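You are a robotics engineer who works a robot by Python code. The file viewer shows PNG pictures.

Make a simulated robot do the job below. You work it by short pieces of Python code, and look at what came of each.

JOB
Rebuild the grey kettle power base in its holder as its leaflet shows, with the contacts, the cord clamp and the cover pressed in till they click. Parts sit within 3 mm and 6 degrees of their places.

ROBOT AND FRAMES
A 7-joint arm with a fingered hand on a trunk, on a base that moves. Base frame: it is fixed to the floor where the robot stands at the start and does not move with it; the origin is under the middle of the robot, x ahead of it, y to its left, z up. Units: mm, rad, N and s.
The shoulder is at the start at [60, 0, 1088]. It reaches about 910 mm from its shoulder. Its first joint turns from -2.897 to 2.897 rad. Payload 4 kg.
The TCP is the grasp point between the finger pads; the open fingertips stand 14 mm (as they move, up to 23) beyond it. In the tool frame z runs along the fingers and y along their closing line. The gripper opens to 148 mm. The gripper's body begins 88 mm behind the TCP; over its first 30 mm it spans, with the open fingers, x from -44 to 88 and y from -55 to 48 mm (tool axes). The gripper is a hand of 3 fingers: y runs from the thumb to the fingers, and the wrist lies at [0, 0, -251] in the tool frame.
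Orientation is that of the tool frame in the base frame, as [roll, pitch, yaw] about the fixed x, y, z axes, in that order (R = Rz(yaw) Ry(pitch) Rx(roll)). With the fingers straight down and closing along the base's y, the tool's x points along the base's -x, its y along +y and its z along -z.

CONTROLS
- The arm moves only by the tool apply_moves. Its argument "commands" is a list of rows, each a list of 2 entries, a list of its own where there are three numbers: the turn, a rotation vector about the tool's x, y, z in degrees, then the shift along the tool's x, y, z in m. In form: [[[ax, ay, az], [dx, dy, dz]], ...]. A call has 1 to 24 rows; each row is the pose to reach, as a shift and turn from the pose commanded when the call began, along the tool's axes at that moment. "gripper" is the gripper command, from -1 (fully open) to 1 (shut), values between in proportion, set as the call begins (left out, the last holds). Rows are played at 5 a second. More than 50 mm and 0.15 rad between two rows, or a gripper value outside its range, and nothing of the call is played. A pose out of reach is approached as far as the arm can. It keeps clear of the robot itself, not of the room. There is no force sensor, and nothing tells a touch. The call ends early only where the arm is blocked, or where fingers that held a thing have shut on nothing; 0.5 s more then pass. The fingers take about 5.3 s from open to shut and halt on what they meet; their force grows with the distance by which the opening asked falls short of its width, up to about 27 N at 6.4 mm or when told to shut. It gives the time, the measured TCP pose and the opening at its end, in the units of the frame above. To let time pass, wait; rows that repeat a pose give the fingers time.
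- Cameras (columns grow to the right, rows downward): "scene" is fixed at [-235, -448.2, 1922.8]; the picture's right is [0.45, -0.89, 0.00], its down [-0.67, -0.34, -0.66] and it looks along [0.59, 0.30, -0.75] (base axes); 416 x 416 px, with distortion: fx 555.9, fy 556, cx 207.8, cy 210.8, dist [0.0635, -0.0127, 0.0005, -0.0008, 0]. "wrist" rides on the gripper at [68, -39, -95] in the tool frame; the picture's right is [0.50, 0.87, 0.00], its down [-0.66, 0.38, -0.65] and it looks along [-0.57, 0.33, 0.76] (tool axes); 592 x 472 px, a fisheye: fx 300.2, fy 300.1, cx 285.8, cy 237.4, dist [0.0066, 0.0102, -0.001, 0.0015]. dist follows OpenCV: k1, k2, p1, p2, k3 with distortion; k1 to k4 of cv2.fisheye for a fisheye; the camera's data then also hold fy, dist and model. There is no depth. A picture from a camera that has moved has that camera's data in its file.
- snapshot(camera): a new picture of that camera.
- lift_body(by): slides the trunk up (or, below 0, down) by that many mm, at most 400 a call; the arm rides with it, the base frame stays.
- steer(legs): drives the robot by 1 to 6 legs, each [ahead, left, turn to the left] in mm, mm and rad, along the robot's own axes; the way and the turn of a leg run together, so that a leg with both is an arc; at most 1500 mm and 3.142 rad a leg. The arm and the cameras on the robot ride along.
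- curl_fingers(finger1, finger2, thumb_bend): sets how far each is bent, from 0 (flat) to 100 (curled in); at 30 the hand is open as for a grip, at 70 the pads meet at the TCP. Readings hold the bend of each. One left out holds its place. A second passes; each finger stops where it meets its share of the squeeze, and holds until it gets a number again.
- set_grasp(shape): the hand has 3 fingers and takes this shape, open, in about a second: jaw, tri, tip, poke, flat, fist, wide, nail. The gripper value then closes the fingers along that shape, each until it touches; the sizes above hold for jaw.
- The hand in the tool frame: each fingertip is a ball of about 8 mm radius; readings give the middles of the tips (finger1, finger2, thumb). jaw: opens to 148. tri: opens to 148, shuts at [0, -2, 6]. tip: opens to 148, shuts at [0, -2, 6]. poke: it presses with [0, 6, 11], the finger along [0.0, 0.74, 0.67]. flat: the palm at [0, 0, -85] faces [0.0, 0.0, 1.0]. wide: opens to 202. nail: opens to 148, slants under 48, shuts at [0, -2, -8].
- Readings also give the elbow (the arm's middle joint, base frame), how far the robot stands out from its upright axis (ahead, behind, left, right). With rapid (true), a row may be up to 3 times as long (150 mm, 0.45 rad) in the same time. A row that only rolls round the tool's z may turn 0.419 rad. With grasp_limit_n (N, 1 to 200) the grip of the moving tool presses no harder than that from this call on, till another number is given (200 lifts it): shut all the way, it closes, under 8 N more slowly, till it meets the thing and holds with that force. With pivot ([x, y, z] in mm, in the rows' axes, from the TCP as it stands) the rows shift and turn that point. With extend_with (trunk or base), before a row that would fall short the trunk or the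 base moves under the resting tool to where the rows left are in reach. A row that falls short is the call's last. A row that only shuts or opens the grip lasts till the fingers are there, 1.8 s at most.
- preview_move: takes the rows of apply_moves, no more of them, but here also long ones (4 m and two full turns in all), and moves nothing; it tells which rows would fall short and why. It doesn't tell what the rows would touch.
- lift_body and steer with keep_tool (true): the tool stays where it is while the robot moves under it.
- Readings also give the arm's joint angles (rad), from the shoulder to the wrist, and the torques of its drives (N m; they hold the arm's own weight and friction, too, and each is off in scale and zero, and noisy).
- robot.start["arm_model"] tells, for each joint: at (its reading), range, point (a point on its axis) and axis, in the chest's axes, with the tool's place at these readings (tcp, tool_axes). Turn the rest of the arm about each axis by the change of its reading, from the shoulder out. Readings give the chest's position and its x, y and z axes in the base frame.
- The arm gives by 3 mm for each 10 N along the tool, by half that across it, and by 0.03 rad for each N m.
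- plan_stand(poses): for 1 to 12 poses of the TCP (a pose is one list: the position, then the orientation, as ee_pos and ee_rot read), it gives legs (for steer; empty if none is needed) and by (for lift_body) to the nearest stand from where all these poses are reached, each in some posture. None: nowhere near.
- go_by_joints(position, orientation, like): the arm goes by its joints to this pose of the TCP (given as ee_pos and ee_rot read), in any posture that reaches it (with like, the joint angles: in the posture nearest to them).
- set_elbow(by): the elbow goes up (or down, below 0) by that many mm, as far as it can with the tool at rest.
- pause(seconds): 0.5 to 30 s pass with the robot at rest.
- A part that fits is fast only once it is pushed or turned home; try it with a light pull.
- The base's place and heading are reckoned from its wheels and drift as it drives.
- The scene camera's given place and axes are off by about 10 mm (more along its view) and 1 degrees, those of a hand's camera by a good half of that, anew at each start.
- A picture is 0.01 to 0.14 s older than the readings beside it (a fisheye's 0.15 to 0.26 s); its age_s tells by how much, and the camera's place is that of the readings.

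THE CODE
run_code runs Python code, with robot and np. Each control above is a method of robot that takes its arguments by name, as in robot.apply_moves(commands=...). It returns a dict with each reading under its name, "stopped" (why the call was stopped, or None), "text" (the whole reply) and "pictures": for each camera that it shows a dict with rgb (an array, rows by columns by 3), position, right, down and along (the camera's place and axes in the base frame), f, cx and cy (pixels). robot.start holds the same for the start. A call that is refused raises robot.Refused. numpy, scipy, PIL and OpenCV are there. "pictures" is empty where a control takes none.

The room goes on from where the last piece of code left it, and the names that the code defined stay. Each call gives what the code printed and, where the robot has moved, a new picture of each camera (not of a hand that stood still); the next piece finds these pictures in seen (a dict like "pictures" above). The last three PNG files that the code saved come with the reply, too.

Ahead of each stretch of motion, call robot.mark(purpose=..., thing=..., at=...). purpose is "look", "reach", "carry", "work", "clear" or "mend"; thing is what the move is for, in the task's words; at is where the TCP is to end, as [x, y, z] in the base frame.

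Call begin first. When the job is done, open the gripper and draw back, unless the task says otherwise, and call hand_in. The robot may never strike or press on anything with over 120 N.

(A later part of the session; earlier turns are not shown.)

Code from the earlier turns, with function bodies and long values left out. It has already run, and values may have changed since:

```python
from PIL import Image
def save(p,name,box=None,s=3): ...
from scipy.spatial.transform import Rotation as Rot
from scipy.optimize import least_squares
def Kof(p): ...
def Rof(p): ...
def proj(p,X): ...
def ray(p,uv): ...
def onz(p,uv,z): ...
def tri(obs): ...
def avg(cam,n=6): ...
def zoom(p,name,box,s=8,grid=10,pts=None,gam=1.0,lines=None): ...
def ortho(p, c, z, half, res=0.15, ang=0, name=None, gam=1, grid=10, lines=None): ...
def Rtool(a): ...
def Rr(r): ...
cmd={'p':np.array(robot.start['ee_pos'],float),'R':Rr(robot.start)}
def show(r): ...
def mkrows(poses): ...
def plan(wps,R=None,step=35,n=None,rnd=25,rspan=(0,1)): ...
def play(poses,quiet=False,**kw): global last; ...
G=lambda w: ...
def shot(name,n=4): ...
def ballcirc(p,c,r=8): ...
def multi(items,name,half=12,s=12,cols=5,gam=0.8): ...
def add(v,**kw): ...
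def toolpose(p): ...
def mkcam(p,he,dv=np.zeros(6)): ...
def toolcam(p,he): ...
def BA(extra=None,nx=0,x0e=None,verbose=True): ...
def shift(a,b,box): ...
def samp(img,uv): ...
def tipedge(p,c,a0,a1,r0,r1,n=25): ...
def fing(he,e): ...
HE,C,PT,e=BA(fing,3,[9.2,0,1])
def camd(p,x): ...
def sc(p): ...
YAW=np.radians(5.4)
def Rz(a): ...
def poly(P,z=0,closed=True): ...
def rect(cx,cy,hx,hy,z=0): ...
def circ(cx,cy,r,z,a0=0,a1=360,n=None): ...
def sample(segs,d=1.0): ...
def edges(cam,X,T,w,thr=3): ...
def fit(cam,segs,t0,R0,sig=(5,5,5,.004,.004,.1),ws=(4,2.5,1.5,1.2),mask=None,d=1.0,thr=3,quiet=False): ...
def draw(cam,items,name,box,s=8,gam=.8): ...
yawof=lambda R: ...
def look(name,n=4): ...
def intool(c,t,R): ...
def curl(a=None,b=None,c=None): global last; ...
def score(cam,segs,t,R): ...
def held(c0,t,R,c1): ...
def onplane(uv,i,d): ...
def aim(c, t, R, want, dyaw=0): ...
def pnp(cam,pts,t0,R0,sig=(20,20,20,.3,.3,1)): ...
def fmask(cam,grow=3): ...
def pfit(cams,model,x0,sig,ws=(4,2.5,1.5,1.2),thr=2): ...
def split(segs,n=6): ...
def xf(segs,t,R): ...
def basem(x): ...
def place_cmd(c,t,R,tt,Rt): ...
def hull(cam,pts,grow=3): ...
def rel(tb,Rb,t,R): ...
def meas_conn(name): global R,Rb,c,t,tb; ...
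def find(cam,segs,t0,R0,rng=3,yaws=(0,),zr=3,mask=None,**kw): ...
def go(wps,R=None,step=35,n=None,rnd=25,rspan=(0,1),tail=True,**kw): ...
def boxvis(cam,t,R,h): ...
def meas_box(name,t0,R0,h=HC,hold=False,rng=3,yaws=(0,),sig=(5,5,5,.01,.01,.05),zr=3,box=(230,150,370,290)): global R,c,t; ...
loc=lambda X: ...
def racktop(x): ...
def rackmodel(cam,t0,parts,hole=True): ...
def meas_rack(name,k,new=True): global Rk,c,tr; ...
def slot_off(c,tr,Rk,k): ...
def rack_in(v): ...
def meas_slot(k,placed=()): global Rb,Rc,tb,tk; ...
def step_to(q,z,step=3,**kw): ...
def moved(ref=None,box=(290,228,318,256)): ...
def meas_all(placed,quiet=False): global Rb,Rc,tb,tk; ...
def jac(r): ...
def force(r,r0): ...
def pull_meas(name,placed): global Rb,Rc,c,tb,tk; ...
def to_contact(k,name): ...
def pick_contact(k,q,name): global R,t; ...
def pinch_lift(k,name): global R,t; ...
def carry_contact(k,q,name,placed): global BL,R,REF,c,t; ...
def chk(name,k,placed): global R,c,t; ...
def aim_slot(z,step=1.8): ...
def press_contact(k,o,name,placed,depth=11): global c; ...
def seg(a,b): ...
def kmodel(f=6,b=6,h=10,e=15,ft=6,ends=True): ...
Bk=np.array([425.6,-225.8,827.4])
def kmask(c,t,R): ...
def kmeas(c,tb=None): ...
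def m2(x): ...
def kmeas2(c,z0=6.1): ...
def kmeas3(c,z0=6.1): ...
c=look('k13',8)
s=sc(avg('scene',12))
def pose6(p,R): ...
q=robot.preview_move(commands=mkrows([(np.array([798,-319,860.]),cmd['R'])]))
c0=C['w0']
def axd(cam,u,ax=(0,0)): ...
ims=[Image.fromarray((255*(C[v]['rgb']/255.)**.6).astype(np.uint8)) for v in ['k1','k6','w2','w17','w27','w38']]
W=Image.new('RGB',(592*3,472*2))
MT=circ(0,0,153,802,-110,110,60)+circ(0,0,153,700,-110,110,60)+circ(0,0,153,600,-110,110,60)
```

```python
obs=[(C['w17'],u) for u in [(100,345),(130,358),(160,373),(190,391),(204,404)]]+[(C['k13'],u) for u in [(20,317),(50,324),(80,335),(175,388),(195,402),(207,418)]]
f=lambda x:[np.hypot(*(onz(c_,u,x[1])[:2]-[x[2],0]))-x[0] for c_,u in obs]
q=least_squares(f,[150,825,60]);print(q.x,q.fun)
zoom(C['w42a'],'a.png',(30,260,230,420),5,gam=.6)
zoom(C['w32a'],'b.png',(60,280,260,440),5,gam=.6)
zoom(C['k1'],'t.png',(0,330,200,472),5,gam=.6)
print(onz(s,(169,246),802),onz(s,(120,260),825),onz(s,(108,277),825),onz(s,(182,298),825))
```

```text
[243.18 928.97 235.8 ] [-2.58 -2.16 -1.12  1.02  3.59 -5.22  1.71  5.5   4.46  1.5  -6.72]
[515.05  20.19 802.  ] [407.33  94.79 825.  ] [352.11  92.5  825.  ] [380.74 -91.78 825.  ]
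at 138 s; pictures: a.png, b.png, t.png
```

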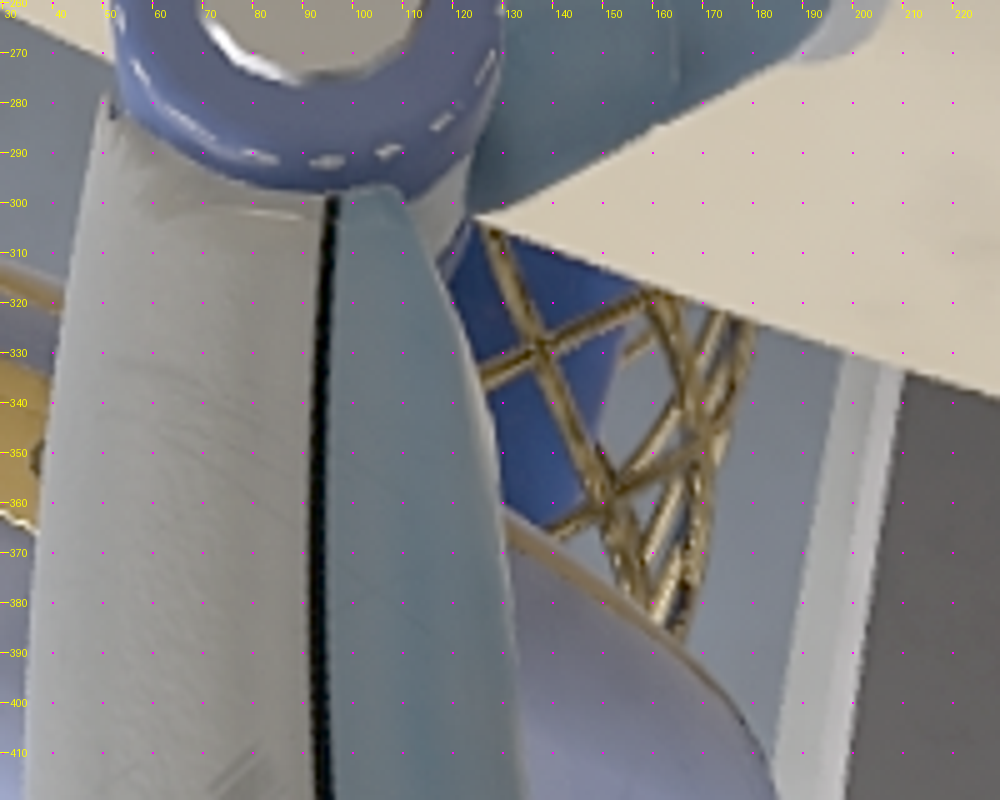

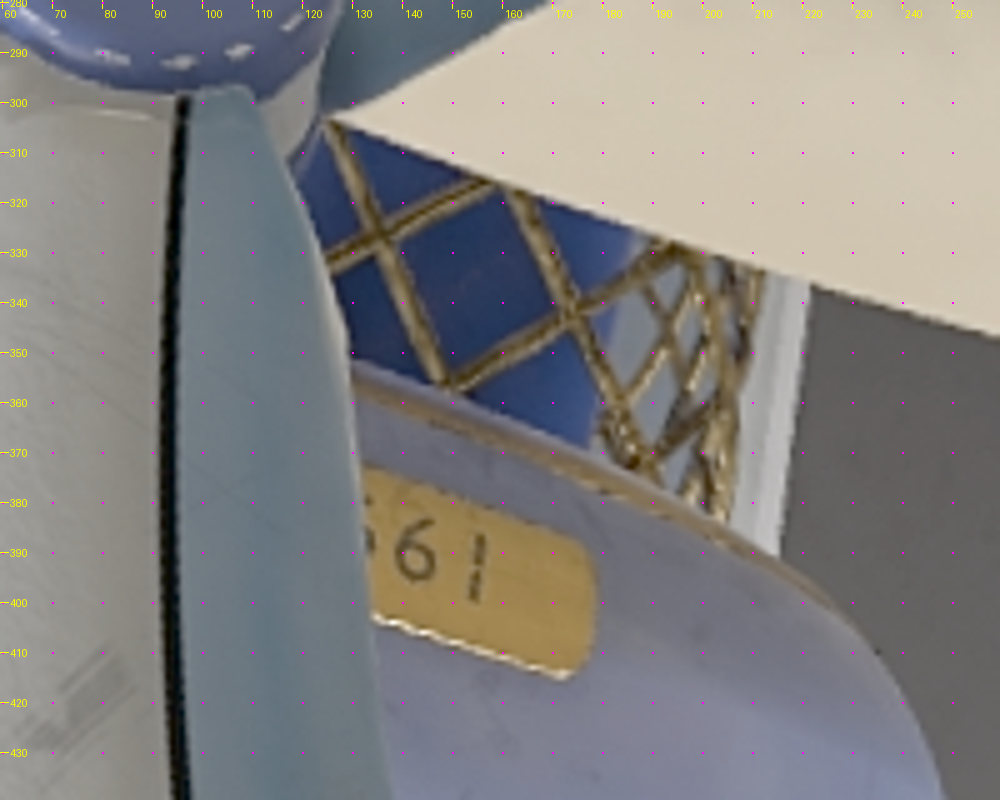

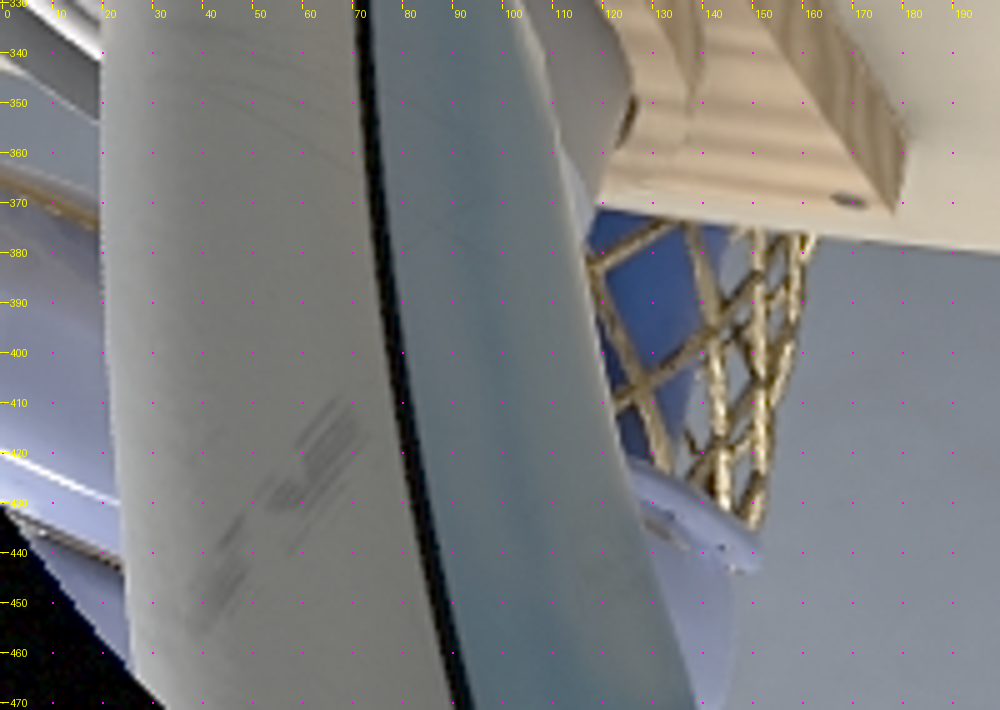

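```python
print(tri([(C['w17'],(156.3,335.7)),(C['w42a'],(137.5,329.3)),(C['w32a'],(173.6,342))]))
print(tri([(C['w17'],(117,319)),(C['w32a'],(136,326))]))
print(tri([(C['w17'],(130,349.5)),(C['w32a'],(150,357.5))]))
print('plate',tri([(C['w17'],(109.5,377)),(C['w32a'],(155.5,393.5)),(C['k13'],(23,332.5))]))
for z in (800,810,820,830,840,850):
    q=least_squares(lambda x:f([x[0],z,x[1]]),[150,60]);print(z,q.x,np.abs(q.fun).mean())
```

```text
(array([-49.99, -36.98, 664.05]), [array([-0.3,  0.5]), array([ 0.2, -0.3]), array([ 0.1, -0.1])])
(array([-12.7 ,  40.12, 681.36]), [array([-0.,  0.]), array([ 0., -0.])])
(array([ -5.33,   4.2 , 727.97]), [array([-0.2,  0.6]), array([ 0.2, -0.6])])
plate (array([222.23,  26.86, 851.09]), [array([1.8, 0.7]), array([-1.1, -1.8]), array([-0.6,  0.9])])
800 [142.29   4.65] 23.58238777641079
810 [141.24  26.05] 20.078363616231186
820 [141.39  47.24] 16.661588368884974
830 [142.87  68.16] 13.806735899824757
840 [145.74  88.8 ] 11.123282820275428
850 [150.01 109.18] 9.634155977486653
at 138 s; pictures: none, as the robot has not moved
```

```python
robot.mark(purpose='reach',thing='cover',at=[798.,-319.,820.])
r=robot.lift_body(by=55);print(r['text'])
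if not r['stopped']:
    r=robot.steer(legs=[[190,10,0]]);print(r['text'])
last=r
```

```text
time_s: 139.5
ee_pos: [378.8, -231.7, 926.9]
ee_rot: [-3.141, -0.002, -0.455]
grip_width: 0.1
shape: jaw
bend: [70.0, 70.0, 70.0]
fingertips: [[5.9, 5.7, 6.9], [-6.5, 3.9, 5.8], [0.0, -7.9, 6.0]]
joint angles: [-0.208, 0.77, -1.052, 2.093, 0.932, 0.852, 0.609]
joint torques: [-0.62, -12.85, -4.76, -3.51, -0.05, 0.03, 0.08]
elbow: [310.0, 18.6, 1372.3]
trunk travel left (down, up): [-578.0, 12.0]
robot x, y, heading: [1.5, -1.0, 0.0]
stands out: [486.0, 285.0, 308.0, 281.0]
chest position: [-0.4, -0.0, 1143.9]
chest axes: [[1.0, 0.0, 0.0], [0.0, 1.0, -0.0001], [0.0, 0.0001, 1.0]]
time_s: 141.4
ee_pos: [569.5, -219.7, 925.4]
ee_rot: [3.141, -0.002, -0.453]
grip_width: 0.1
shape: jaw
bend: [70.0, 70.0, 70.0]
fingertips: [[6.3, 5.0, 5.5], [-6.5, 3.9, 5.8], [0.0, -7.9, 6.0]]
joint angles: [-0.208, 0.77, -1.051, 2.093, 0.932, 0.852, 0.609]
joint torques: [-0.13, -12.46, -4.47, -3.62, 0.0, 0.0, 0.03]
elbow: [497.5, 29.7, 1373.0]
trunk travel left (down, up): [-579.0, 11.0]
robot x, y, heading: [192.0, 8.9, 0.0]
stands out: [487.0, 323.0, 307.0, 281.0]
chest position: [191.3, 9.5, 1144.0]
chest axes: [[1.0, 0.0021, -0.0008], [-0.0021, 1.0, 0.0003], [0.0008, -0.0003, 1.0]]
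at 141 s; pictures: scene, wrist
```

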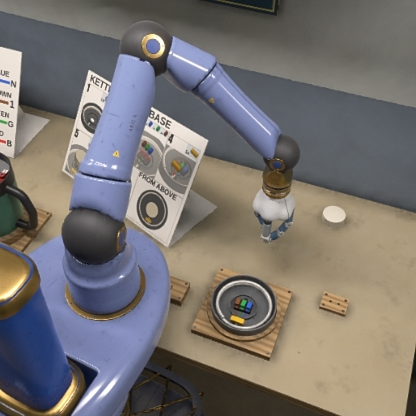

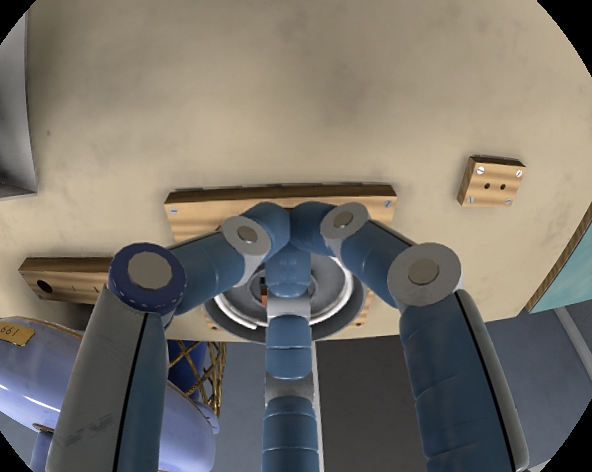

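```python
cmd['p']=np.array([568.5,-220.7,926.8]);cmd['R']=Rz(.002)@cmd['R']
s=sc(avg('scene',8));zoom(s,'s.png',(190,265,300,365),10,grid=10,gam=.8)
RC=Rtool(YAW-np.pi)
p=np.array([798,-319,852.])
q=robot.preview_move(commands=mkrows([(p,RC),(p-[0,0,32],RC),(np.array([600,-270,900.]),RC),(np.array([425,-226,895.]),RC),(np.array([425,-226,845.]),RC)]));print(q['text'])
if 'would fall short' not in q['text'] or 'none' in q['text']:
    r=go([[780,-311,890],p],RC,n=14,rnd=50,gripper=G(84),grasp_limit_n=10)
    c=look('c1');c=look('c1');zoom(c,'w.png',(150,60,430,300),4,gam=1)
```

```text
every row is in reach
fingertips at the last pose, as now bent (base frame): [[421.0, -232.0, 838.0], [421.0, -219.0, 838.0], [432.0, -225.0, 838.0]]
t 144.7 stopped None pos [796.6, -319.4, 851.4] cmd [ 798. -319.  852.] yaw -174.68 z [    2.    -3. -1000.] grip 85.2 bend [47.0, 47.0, 47.0] 
 tips [[44.2, 26.4, 5.7], [-43.4, 24.7, 6.3], [-0.1, -50.0, 5.6]] tq [-0.8, -22.35, -4.23, -3.27, 0.1, -0.17, 0.02] q [0.223, 1.435, -1.023, 0.768, 1.068, 1.304, 2.168]
at 145 s; pictures: scene, wrist, s.png, w.png
```

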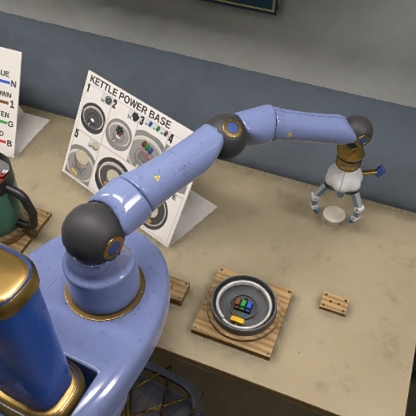

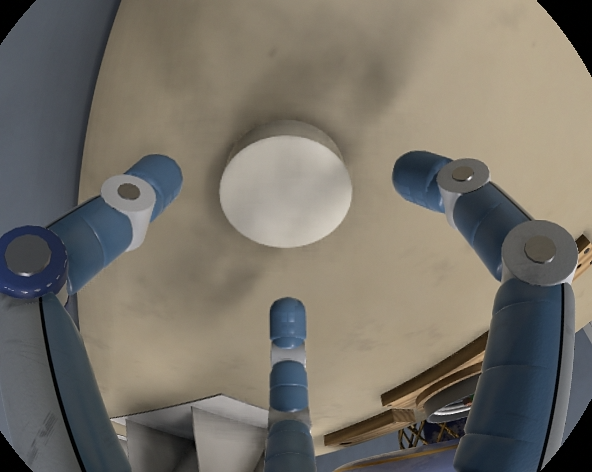

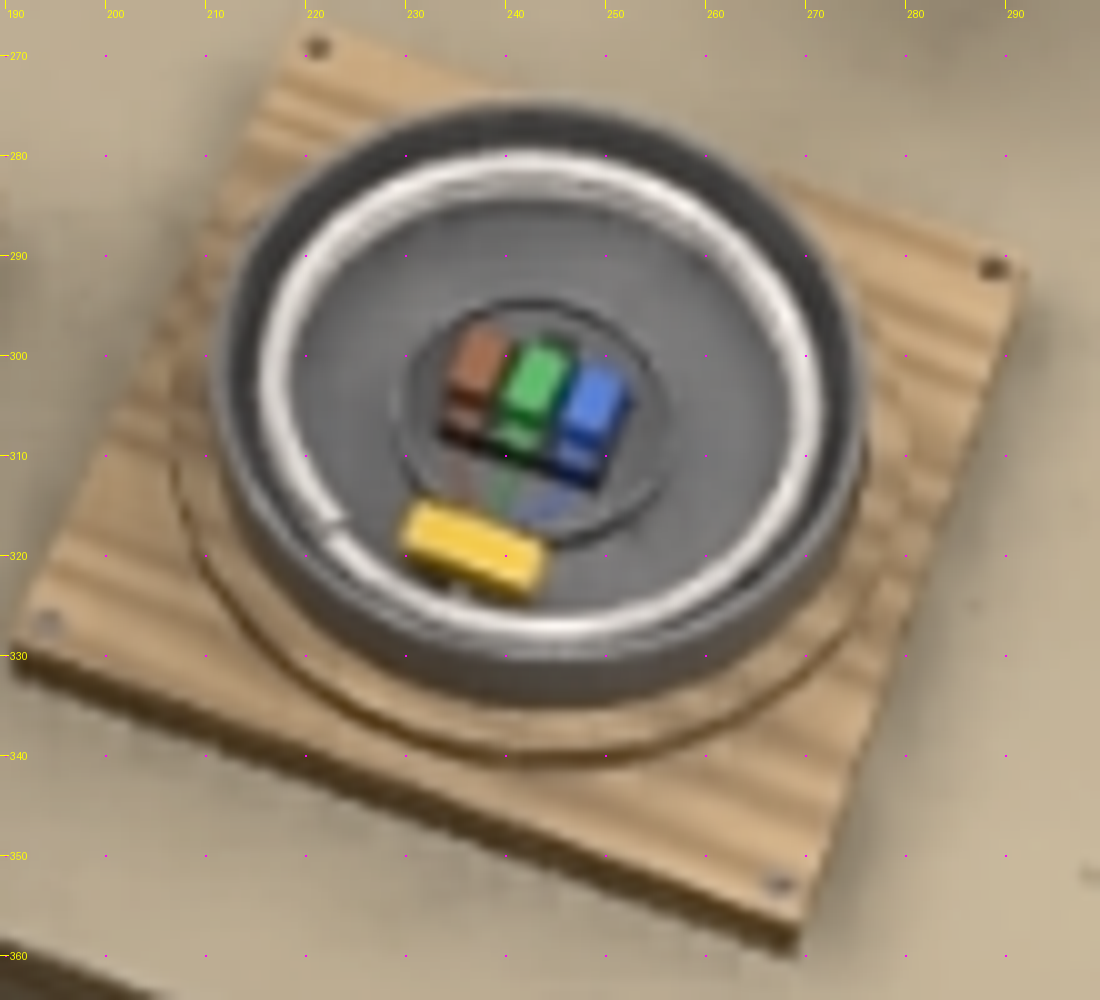

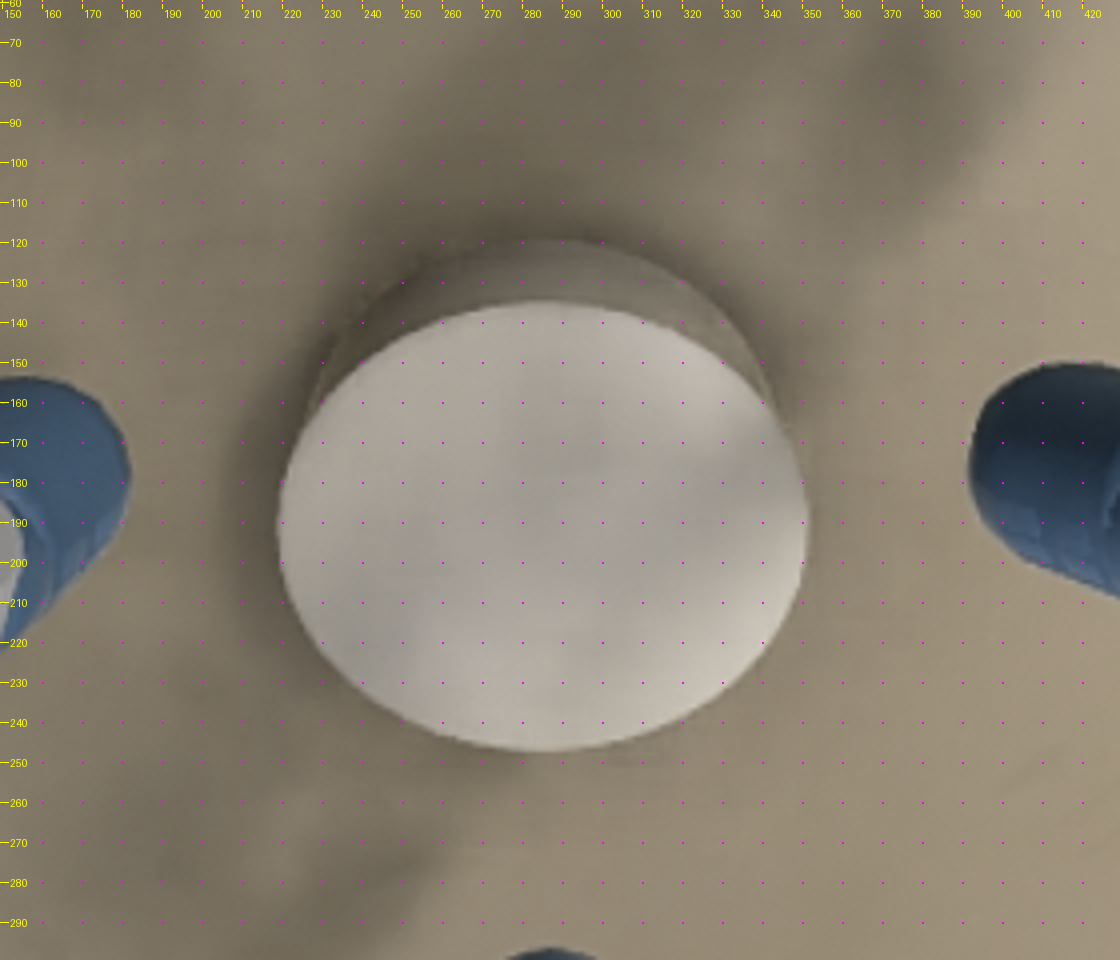

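```python
U=[(285,134.8),(218.7,192),(351.5,191),(285,247),(231,158),(340,158),(232,226),(338,226)]
for z in (820,822,824):
    P=np.array([onz(c,u,z) for u in U]);q=least_squares(lambda x:np.hypot(*(P[:,:2]-x[:2]).T)-x[2],[798,-319,29]);print(z,q.x,q.fun)
    a0=np.degrees(np.arctan2(*(c['position'][:2]-q.x[:2])[::-1]))
    x=pfit([c],lambda x:circ(x[0],x[1],x[2],z,n=180)+circ(x[0],x[1],x[2],z-x[3],a0-50,a0+50,60),[*q.x,21],[3,3,2,3],ws=(3,2,1.5,1.2),thr=1);print('  ',x,'table',z-x[3],'rel',x[:2]-c['T'][:2],z-c['T'][2])
print(c['T'],c['cp'])
```

```text
820 [ 796.98 -318.43   30.49] [-0.15 -0.12 -0.2  -0.28  0.09  0.17  0.23  0.26]
  pfit med 0.10563233035976093 [238]
   [ 796.91 -318.36   30.25   20.91] table 799.0913674962704 rel [-0.02  0.13] -31.785392345391756
822 [ 797.73 -319.49   29.95] [-0.15 -0.11 -0.2  -0.27  0.09  0.16  0.22  0.25]
  pfit med 0.10581513464869477 [238]
   [ 797.66 -319.42   29.73   20.55] table 801.4543509844298 rel [ 0.73 -0.93] -29.785392345391756
824 [ 798.48 -320.54   29.42] [-0.15 -0.11 -0.19 -0.27  0.09  0.16  0.22  0.25]
  pfit med 0.10541577169809116 [238]
   [ 798.42 -320.47   29.2    20.18] table 803.8178446027584 rel [ 1.49 -1.98] -27.785392345391756
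[ 796.93 -318.49  851.79] [ 798. -319.  852.]
at 145 s; pictures: none, as the robot has not moved
```

```python
p=cmd['p']+[1.1,-1.45,-28.6]
r=go([p],n=4,gripper=G(66))
r=play([(cmd['p'],cmd['R'])],gripper=G(48),grasp_limit_n=10)
c=look('c2');c=look('c2');zoom(c,'w.png',(150,90,430,330),4,gam=1)
```

```text
t 146.2 stopped None pos [798.3, -320.6, 823.5] cmd [ 799.1  -320.45  823.4 ] yaw -174.57 z [    5.    -3. -1000.] grip 65.8 bend [52.0, 53.0, 52.0] 
 tips [[35.1, 20.3, 6.0], [-34.7, 20.0, 6.2], [0.0, -40.7, 6.8]] tq [-0.21, -21.93, -4.24, -3.38, 0.01, -0.13, 0.04] q [0.244, 1.487, -1.002, 0.723, 1.072, 1.269, 2.182]
t 147.5 stopped None pos [798.3, -320.5, 823.4] cmd [ 799.1  -320.45  823.4 ] yaw -174.57 z [    5.    -3. -1000.] grip 55.6 bend [56.0, 56.0, 55.0] 
 tips [[30.3, 16.9, 4.7], [-28.5, 17.1, 5.3], [0.0, -34.9, 5.1]] tq [-0.26, -22.04, -4.27, -3.44, 0.01, -0.11, 0.07] q [0.244, 1.487, -1.002, 0.724, 1.072, 1.269, 2.182]
at 148 s; pictures: scene, wrist, w.png
```

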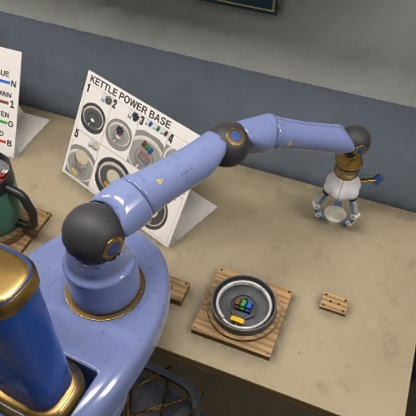

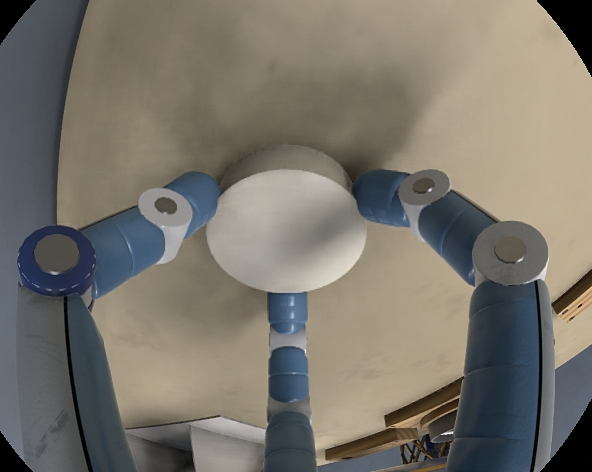

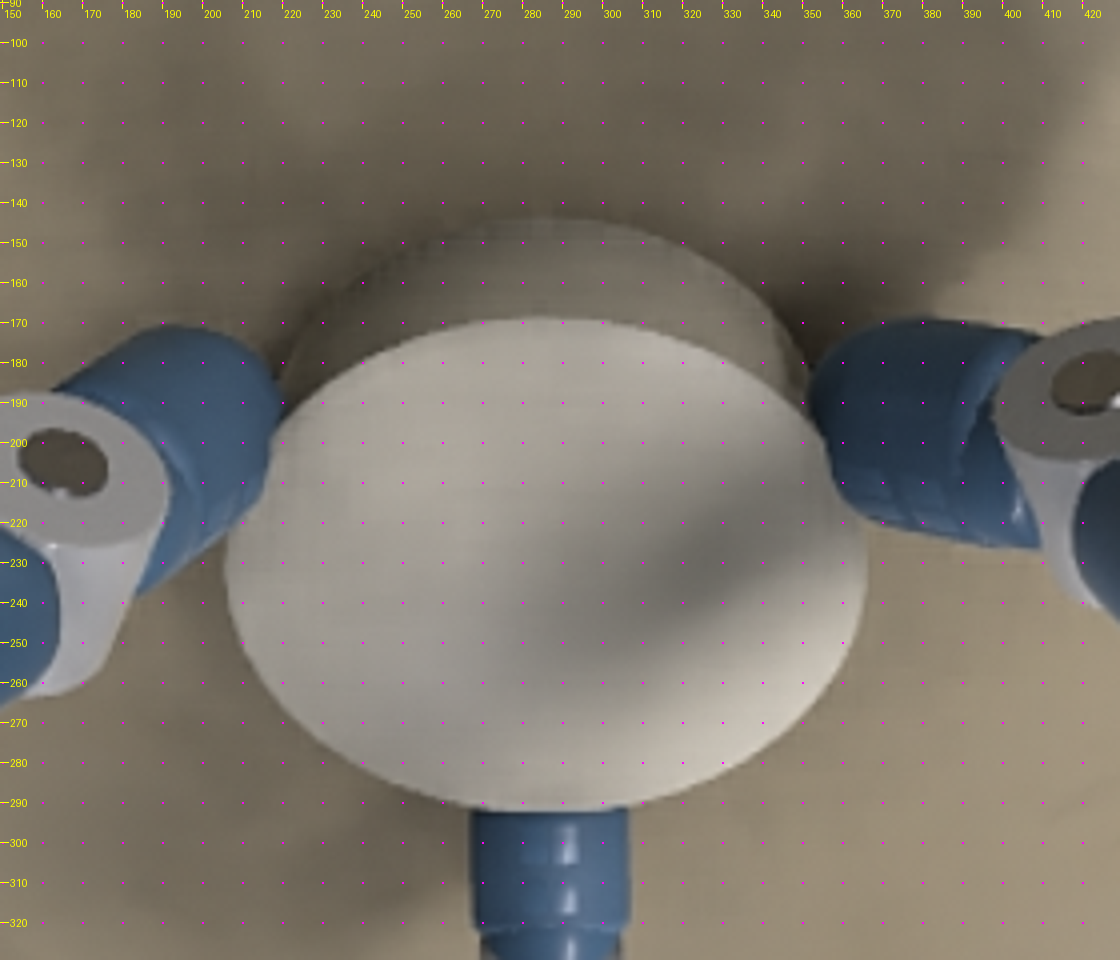

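```python
def covseg(r=29.4,h=20.35): return circ(0,0,r,h,n=120)+circ(0,0,r,0,a0-42,a0+42,60)
for rr in (29.2,29.4,29.6):
    ts=[fit(C[v],covseg(rr),np.array([798,-320,802.6]),np.eye(3),sig=(5,5,5,.001,.001,.001),mask=fmask(C[v]),thr=1,quiet=True)[0] for v in('c1','c2')];print(rr,ts,ts[1]-c['T'])
MC=covseg();CVT,CVR=fit(c,MC,np.array([798,-320,802.6]),np.eye(3),sig=(5,5,5,.01,.01,.001),mask=fmask(c),thr=1)
p=np.array([425.5,-226,870.])
robot.mark(purpose='carry',thing='cover',at=[425.5,-226.,849.])
r=go([[790,-318,880],[432,-228,905],p],n=19,rnd=40)
c=look('c3');c=look('c3');zoom(c,'w.png',(100,20,480,340),3,gam=.7)
```

```text
29.2 [array([ 798.41, -320.43,  803.62]), array([ 799.55, -321.74,  804.91])] [  1.38  -2.06 -19.07]
29.4 [array([ 798.14, -320.06,  802.9 ]), array([ 799.29, -321.38,  804.39])] [  1.13  -1.7  -19.59]
29.6 [array([ 797.87, -319.7 ,  802.17]), array([ 799.04, -321.02,  803.86])] [  0.88  -1.35 -20.12]
  fit n 152 / 180 med px 0.11 d [ 1.2  -1.35  1.74] [-0.1  0.6  0. ]
t 151.9 stopped None pos [424.6, -224.4, 869.4] cmd [ 425.5 -226.   870. ] yaw -174.57 z [    5.    -3. -1000.] grip 55.6 bend [56.0, 56.0, 55.0] 
 tips [[30.3, 16.9, 4.7], [-28.5, 17.1, 5.3], [0.0, -34.9, 5.1]] tq [-0.67, -11.56, -4.51, -1.58, -0.04, -0.05, 0.08] q [-0.026, 0.859, -1.079, 2.45, 1.37, 0.749, 0.897]
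at 152 s; pictures: scene, wrist, w.png
```

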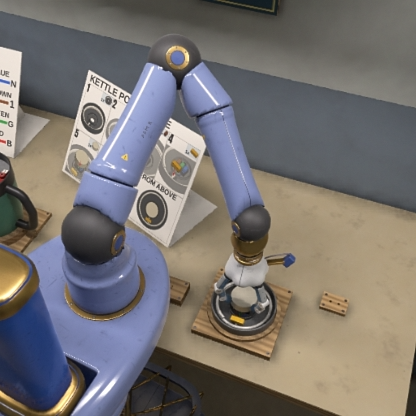

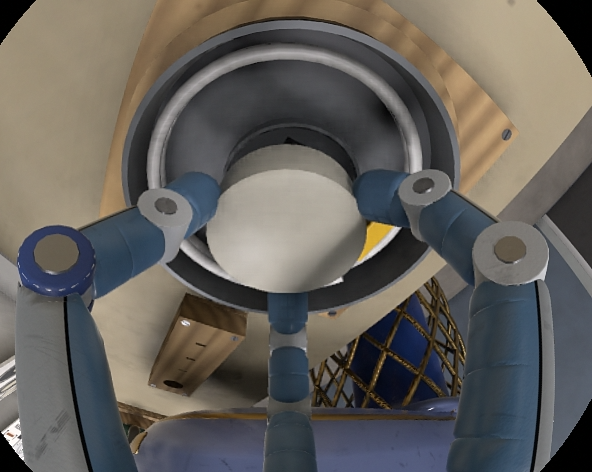

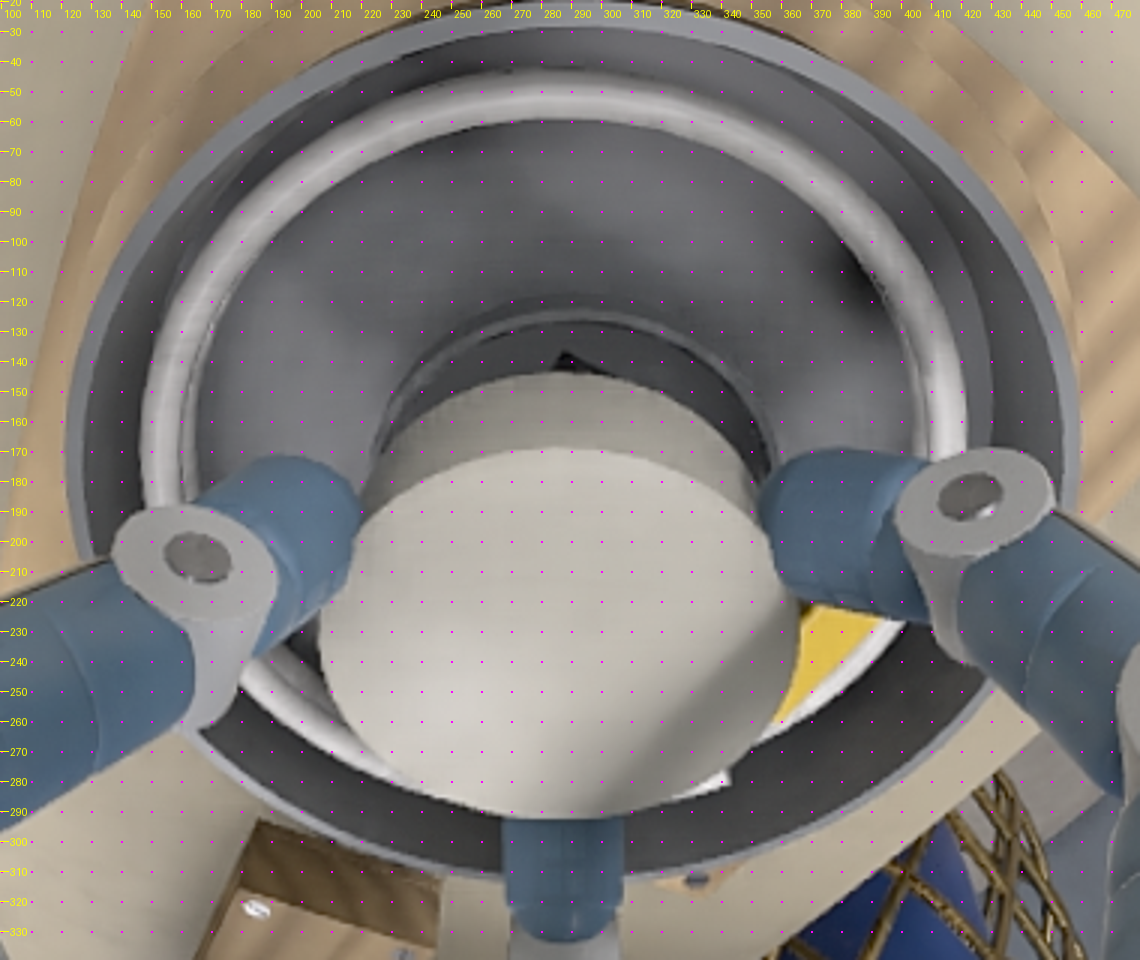

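```python
M3=circ(0,0,70.9,23.2,n=200)+circ(0,0,73.8,23.2,n=200)+circ(0,0,29.75,4.8,a0-70,a0+70,60)
def cmask(c,t,R):
    m=hull(c,t+np.array([(29.5*np.cos(a),29.5*np.sin(a),z) for a in np.linspace(0,6.28,40) for z in(0,20.4)])@R.T,1)|fmask(c)
    m[184:,:200]|=(np.arange(184,472)[:,None]<268)&(np.arange(200)[None]>133);m[165:255,395:455]=True
    return m
def cmeas(c,t=None,R=None,sg=(3,3,3,.02,.02,.001)):
    if t is None: t,R=held(C['c2'],CVT,CVR,c)
    t,R=fit(c,MC,t,R,sig=sg,mask=fmask(c),thr=1,ws=(3,2,1.5,1.2))
    tb,Rb=find(c,M3,Bk,np.eye(3),rng=5,mask=cmask(c,t,R),sig=(5,5,5,.005,.005,.001))
    print('base',tb,np.degrees(Rot.from_matrix(Rb).as_rotvec()))
    print('cover in hand',t-c['T'],'cover in base',rel(tb,Rb,t,R),'T in base',Rb.T@(c['T']-tb))
    return t,R,tb,Rb
t,R,tb,Rb=cmeas(c)
draw(c,[(M3+circ(0,0,32.2,4.8,a0-70,a0+70,60),tb,Rb),(MC,t,R)],'w.png',(110,10,470,330),3,gam=.6)
zoom(c,'b.png',(215,105,365,195),8,gam=.55)
```

```text
fit n 146 / 180 med px 0.11 d [ 0.02 -0.06  0.09] [ 0.06 -0.04 -0.  ]
  fit n 308 / 460 med px 0.10 d [-0.09 -0.1   0.29] [-0.   -0.06 -0.  ]
base [ 423.51 -226.4   827.69] [-0.   -0.06 -0.  ]
cover in hand [  1.05  -1.74 -19.56] cover in base (array([ 2.17,  1.3 , 21.99]), array([-0.04,  0.63, -0.02])) T in base [ 1.15  3.03 41.55]
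at 152 s; pictures: w.png, b.png
```

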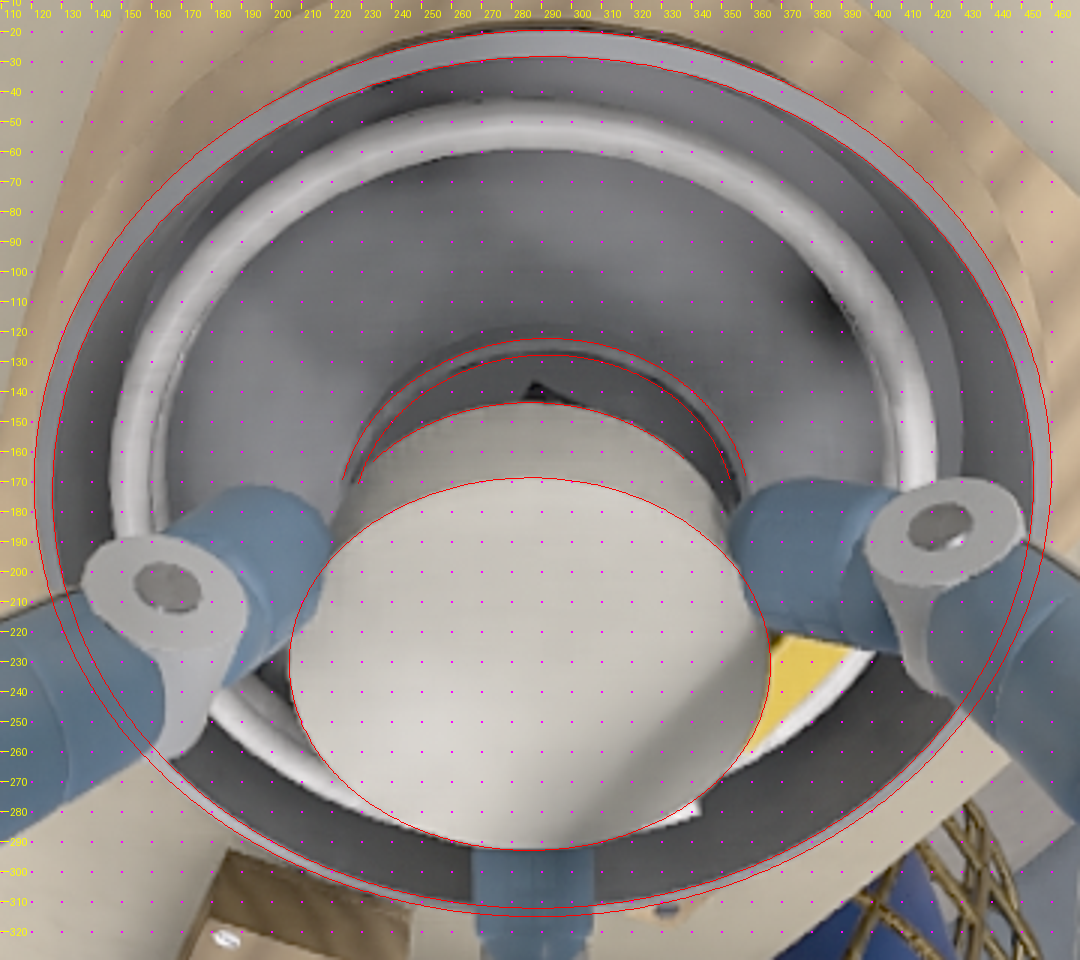

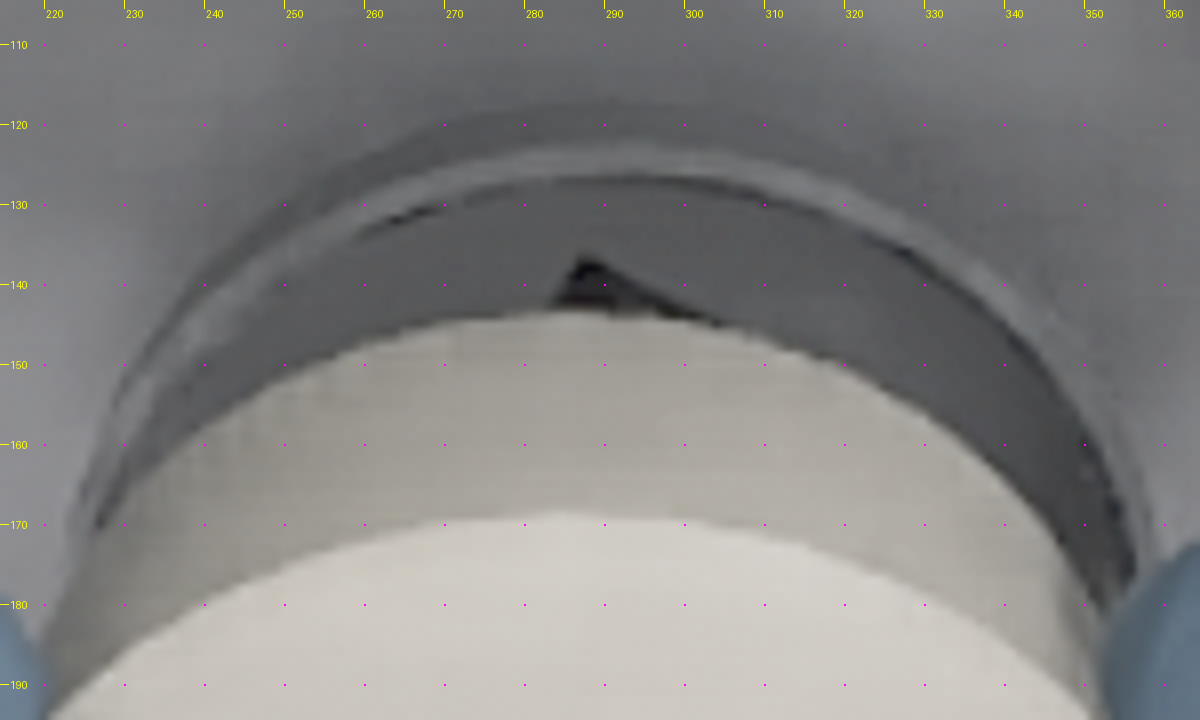

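```python
M3=circ(0,0,70.9,23.2,n=200)+circ(0,0,73.8,23.2,n=200)
p0=cmd['p'].copy()
r=go([p0+[-2.15,-1.3,-4],p0+[-2.15,-1.3,-15.5]],n=4,rnd=2)
c=look('c4');c=look('c4');t,R,tb,Rb=cmeas(c)
draw(c,[(circ(0,0,30.1,4.8,a0-70,a0+70,60)+circ(0,0,32.2,4.8,a0-70,a0+70,60),tb,Rb)],'w.png',(215,115,365,205),8,gam=.55)
zoom(c,'b.png',(215,115,365,205),8,gam=.55)
```

```text
t 153.3 stopped None pos [422.5, -226.3, 853.7] cmd [ 423.35 -227.3   854.5 ] yaw -174.57 z [    5.    -3. -1000.] grip 55.6 bend [56.0, 56.0, 55.0] 
 tips [[30.3, 16.9, 4.7], [-28.5, 17.1, 5.3], [0.0, -34.9, 5.1]] tq [0.0, -11.13, -4.1, -1.61, 0.1, -0.14, 0.01] q [0.019, 0.894, -1.023, 2.443, 1.44, 0.735, 0.84]
  fit n 152 / 180 med px 0.10 d [ 0.04 -0.13  0.17] [ 0.06 -0.11 -0.  ]
  fit n 329 / 400 med px 0.10 d [ 0.19 -0.07  0.35] [-0.07 -0.03 -0.  ]
base [ 422.79 -227.37  826.55] [-0.07 -0.03 -0.  ]
cover in hand [  1.07  -1.82 -19.47] cover in base (array([ 0.26, -0.52,  7.08]), array([-0.  ,  0.54, -0.05])) T in base [-0.8   1.28 26.56]
at 153 s; pictures: scene, wrist, w.png, b.png
```

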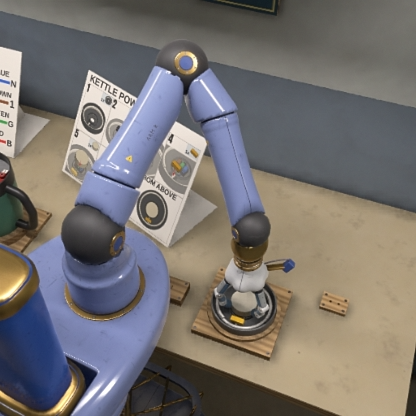

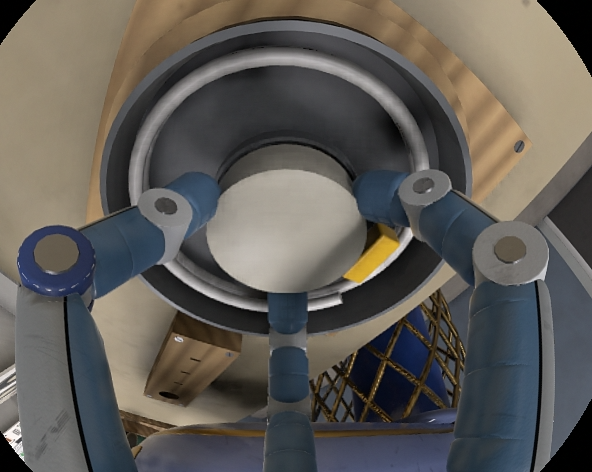

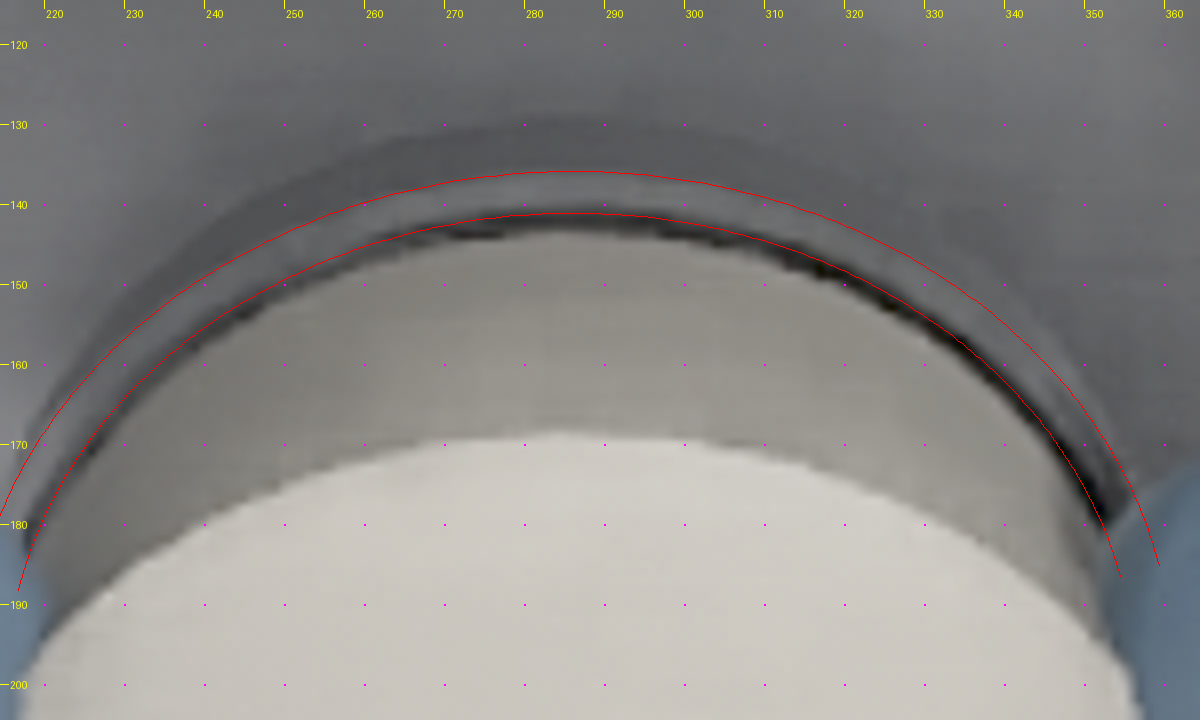

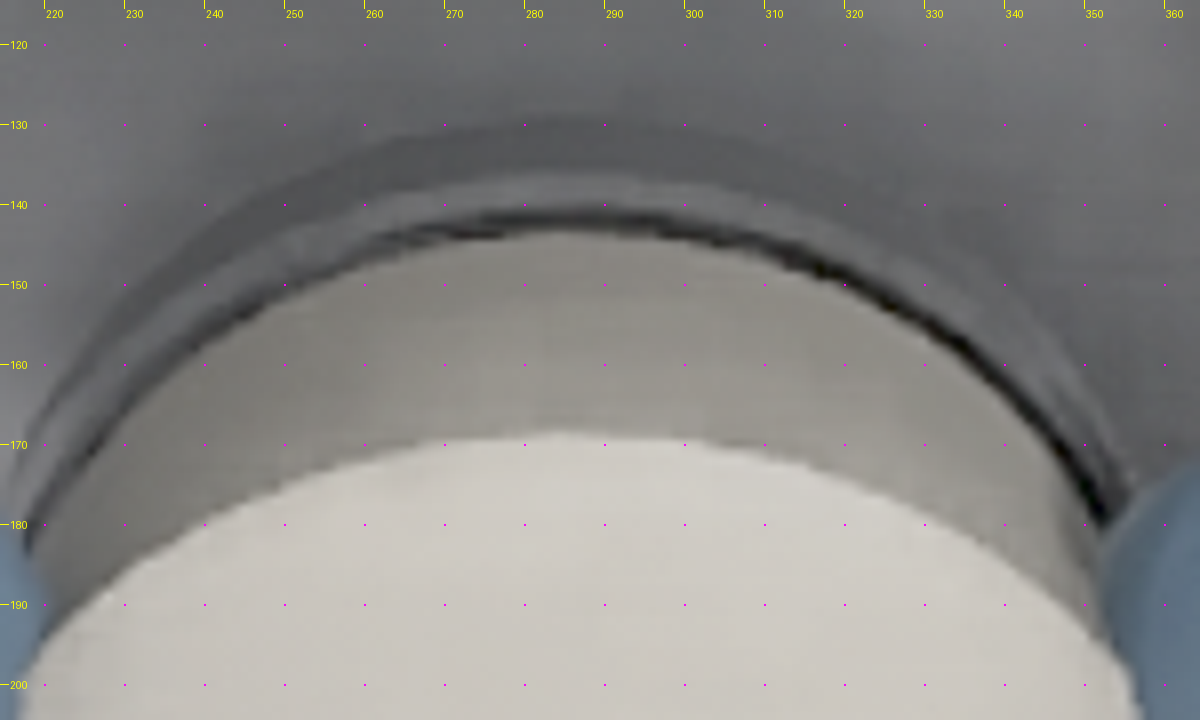

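```python
p0=cmd['p'].copy();r0=r
r=go([p0+[-.25,.4,-1.5],p0+[-.25,.4,-6.2]],n=4,rnd=.5)
c=look('c5');c=look('c5');t,R,tb,Rb=cmeas(c);print('F',force(r,r0))
zoom(c,'b.png',(190,115,390,305),6,gam=.55)
```

```text
t 154.6 stopped None pos [422.3, -226.0, 848.0] cmd [ 423.1 -226.9  848.3] yaw -174.74 z [    3.    -3. -1000.] grip 55.6 bend [56.0, 56.0, 55.0] 
 tips [[30.3, 16.9, 4.7], [-28.5, 17.1, 5.3], [0.0, -34.9, 5.1]] tq [-0.27, -11.87, -4.03, -1.61, 0.15, -0.04, 0.01] q [0.031, 0.904, -1.004, 2.442, 1.468, 0.731, 0.822]
  fit n 150 / 180 med px 0.41 d [-0.84  1.02 -0.75] [1.49 0.24 0.  ]
  fit n 319 / 400 med px 0.10 d [ 0.04  0.07 -0.23] [-0.06  0.06 -0.  ]
base [ 423.14 -227.23  827.17] [-0.06  0.06 -0.  ]
cover in hand [  0.16  -0.69 -20.38] cover in base (array([-0.86,  1.14,  0.48]), array([ 1.4 ,  0.83, -0.11])) T in base [-1.04  1.8  20.86]
F [-0.62 -0.96 -2.49]
at 155 s; pictures: scene, wrist, b.png
```

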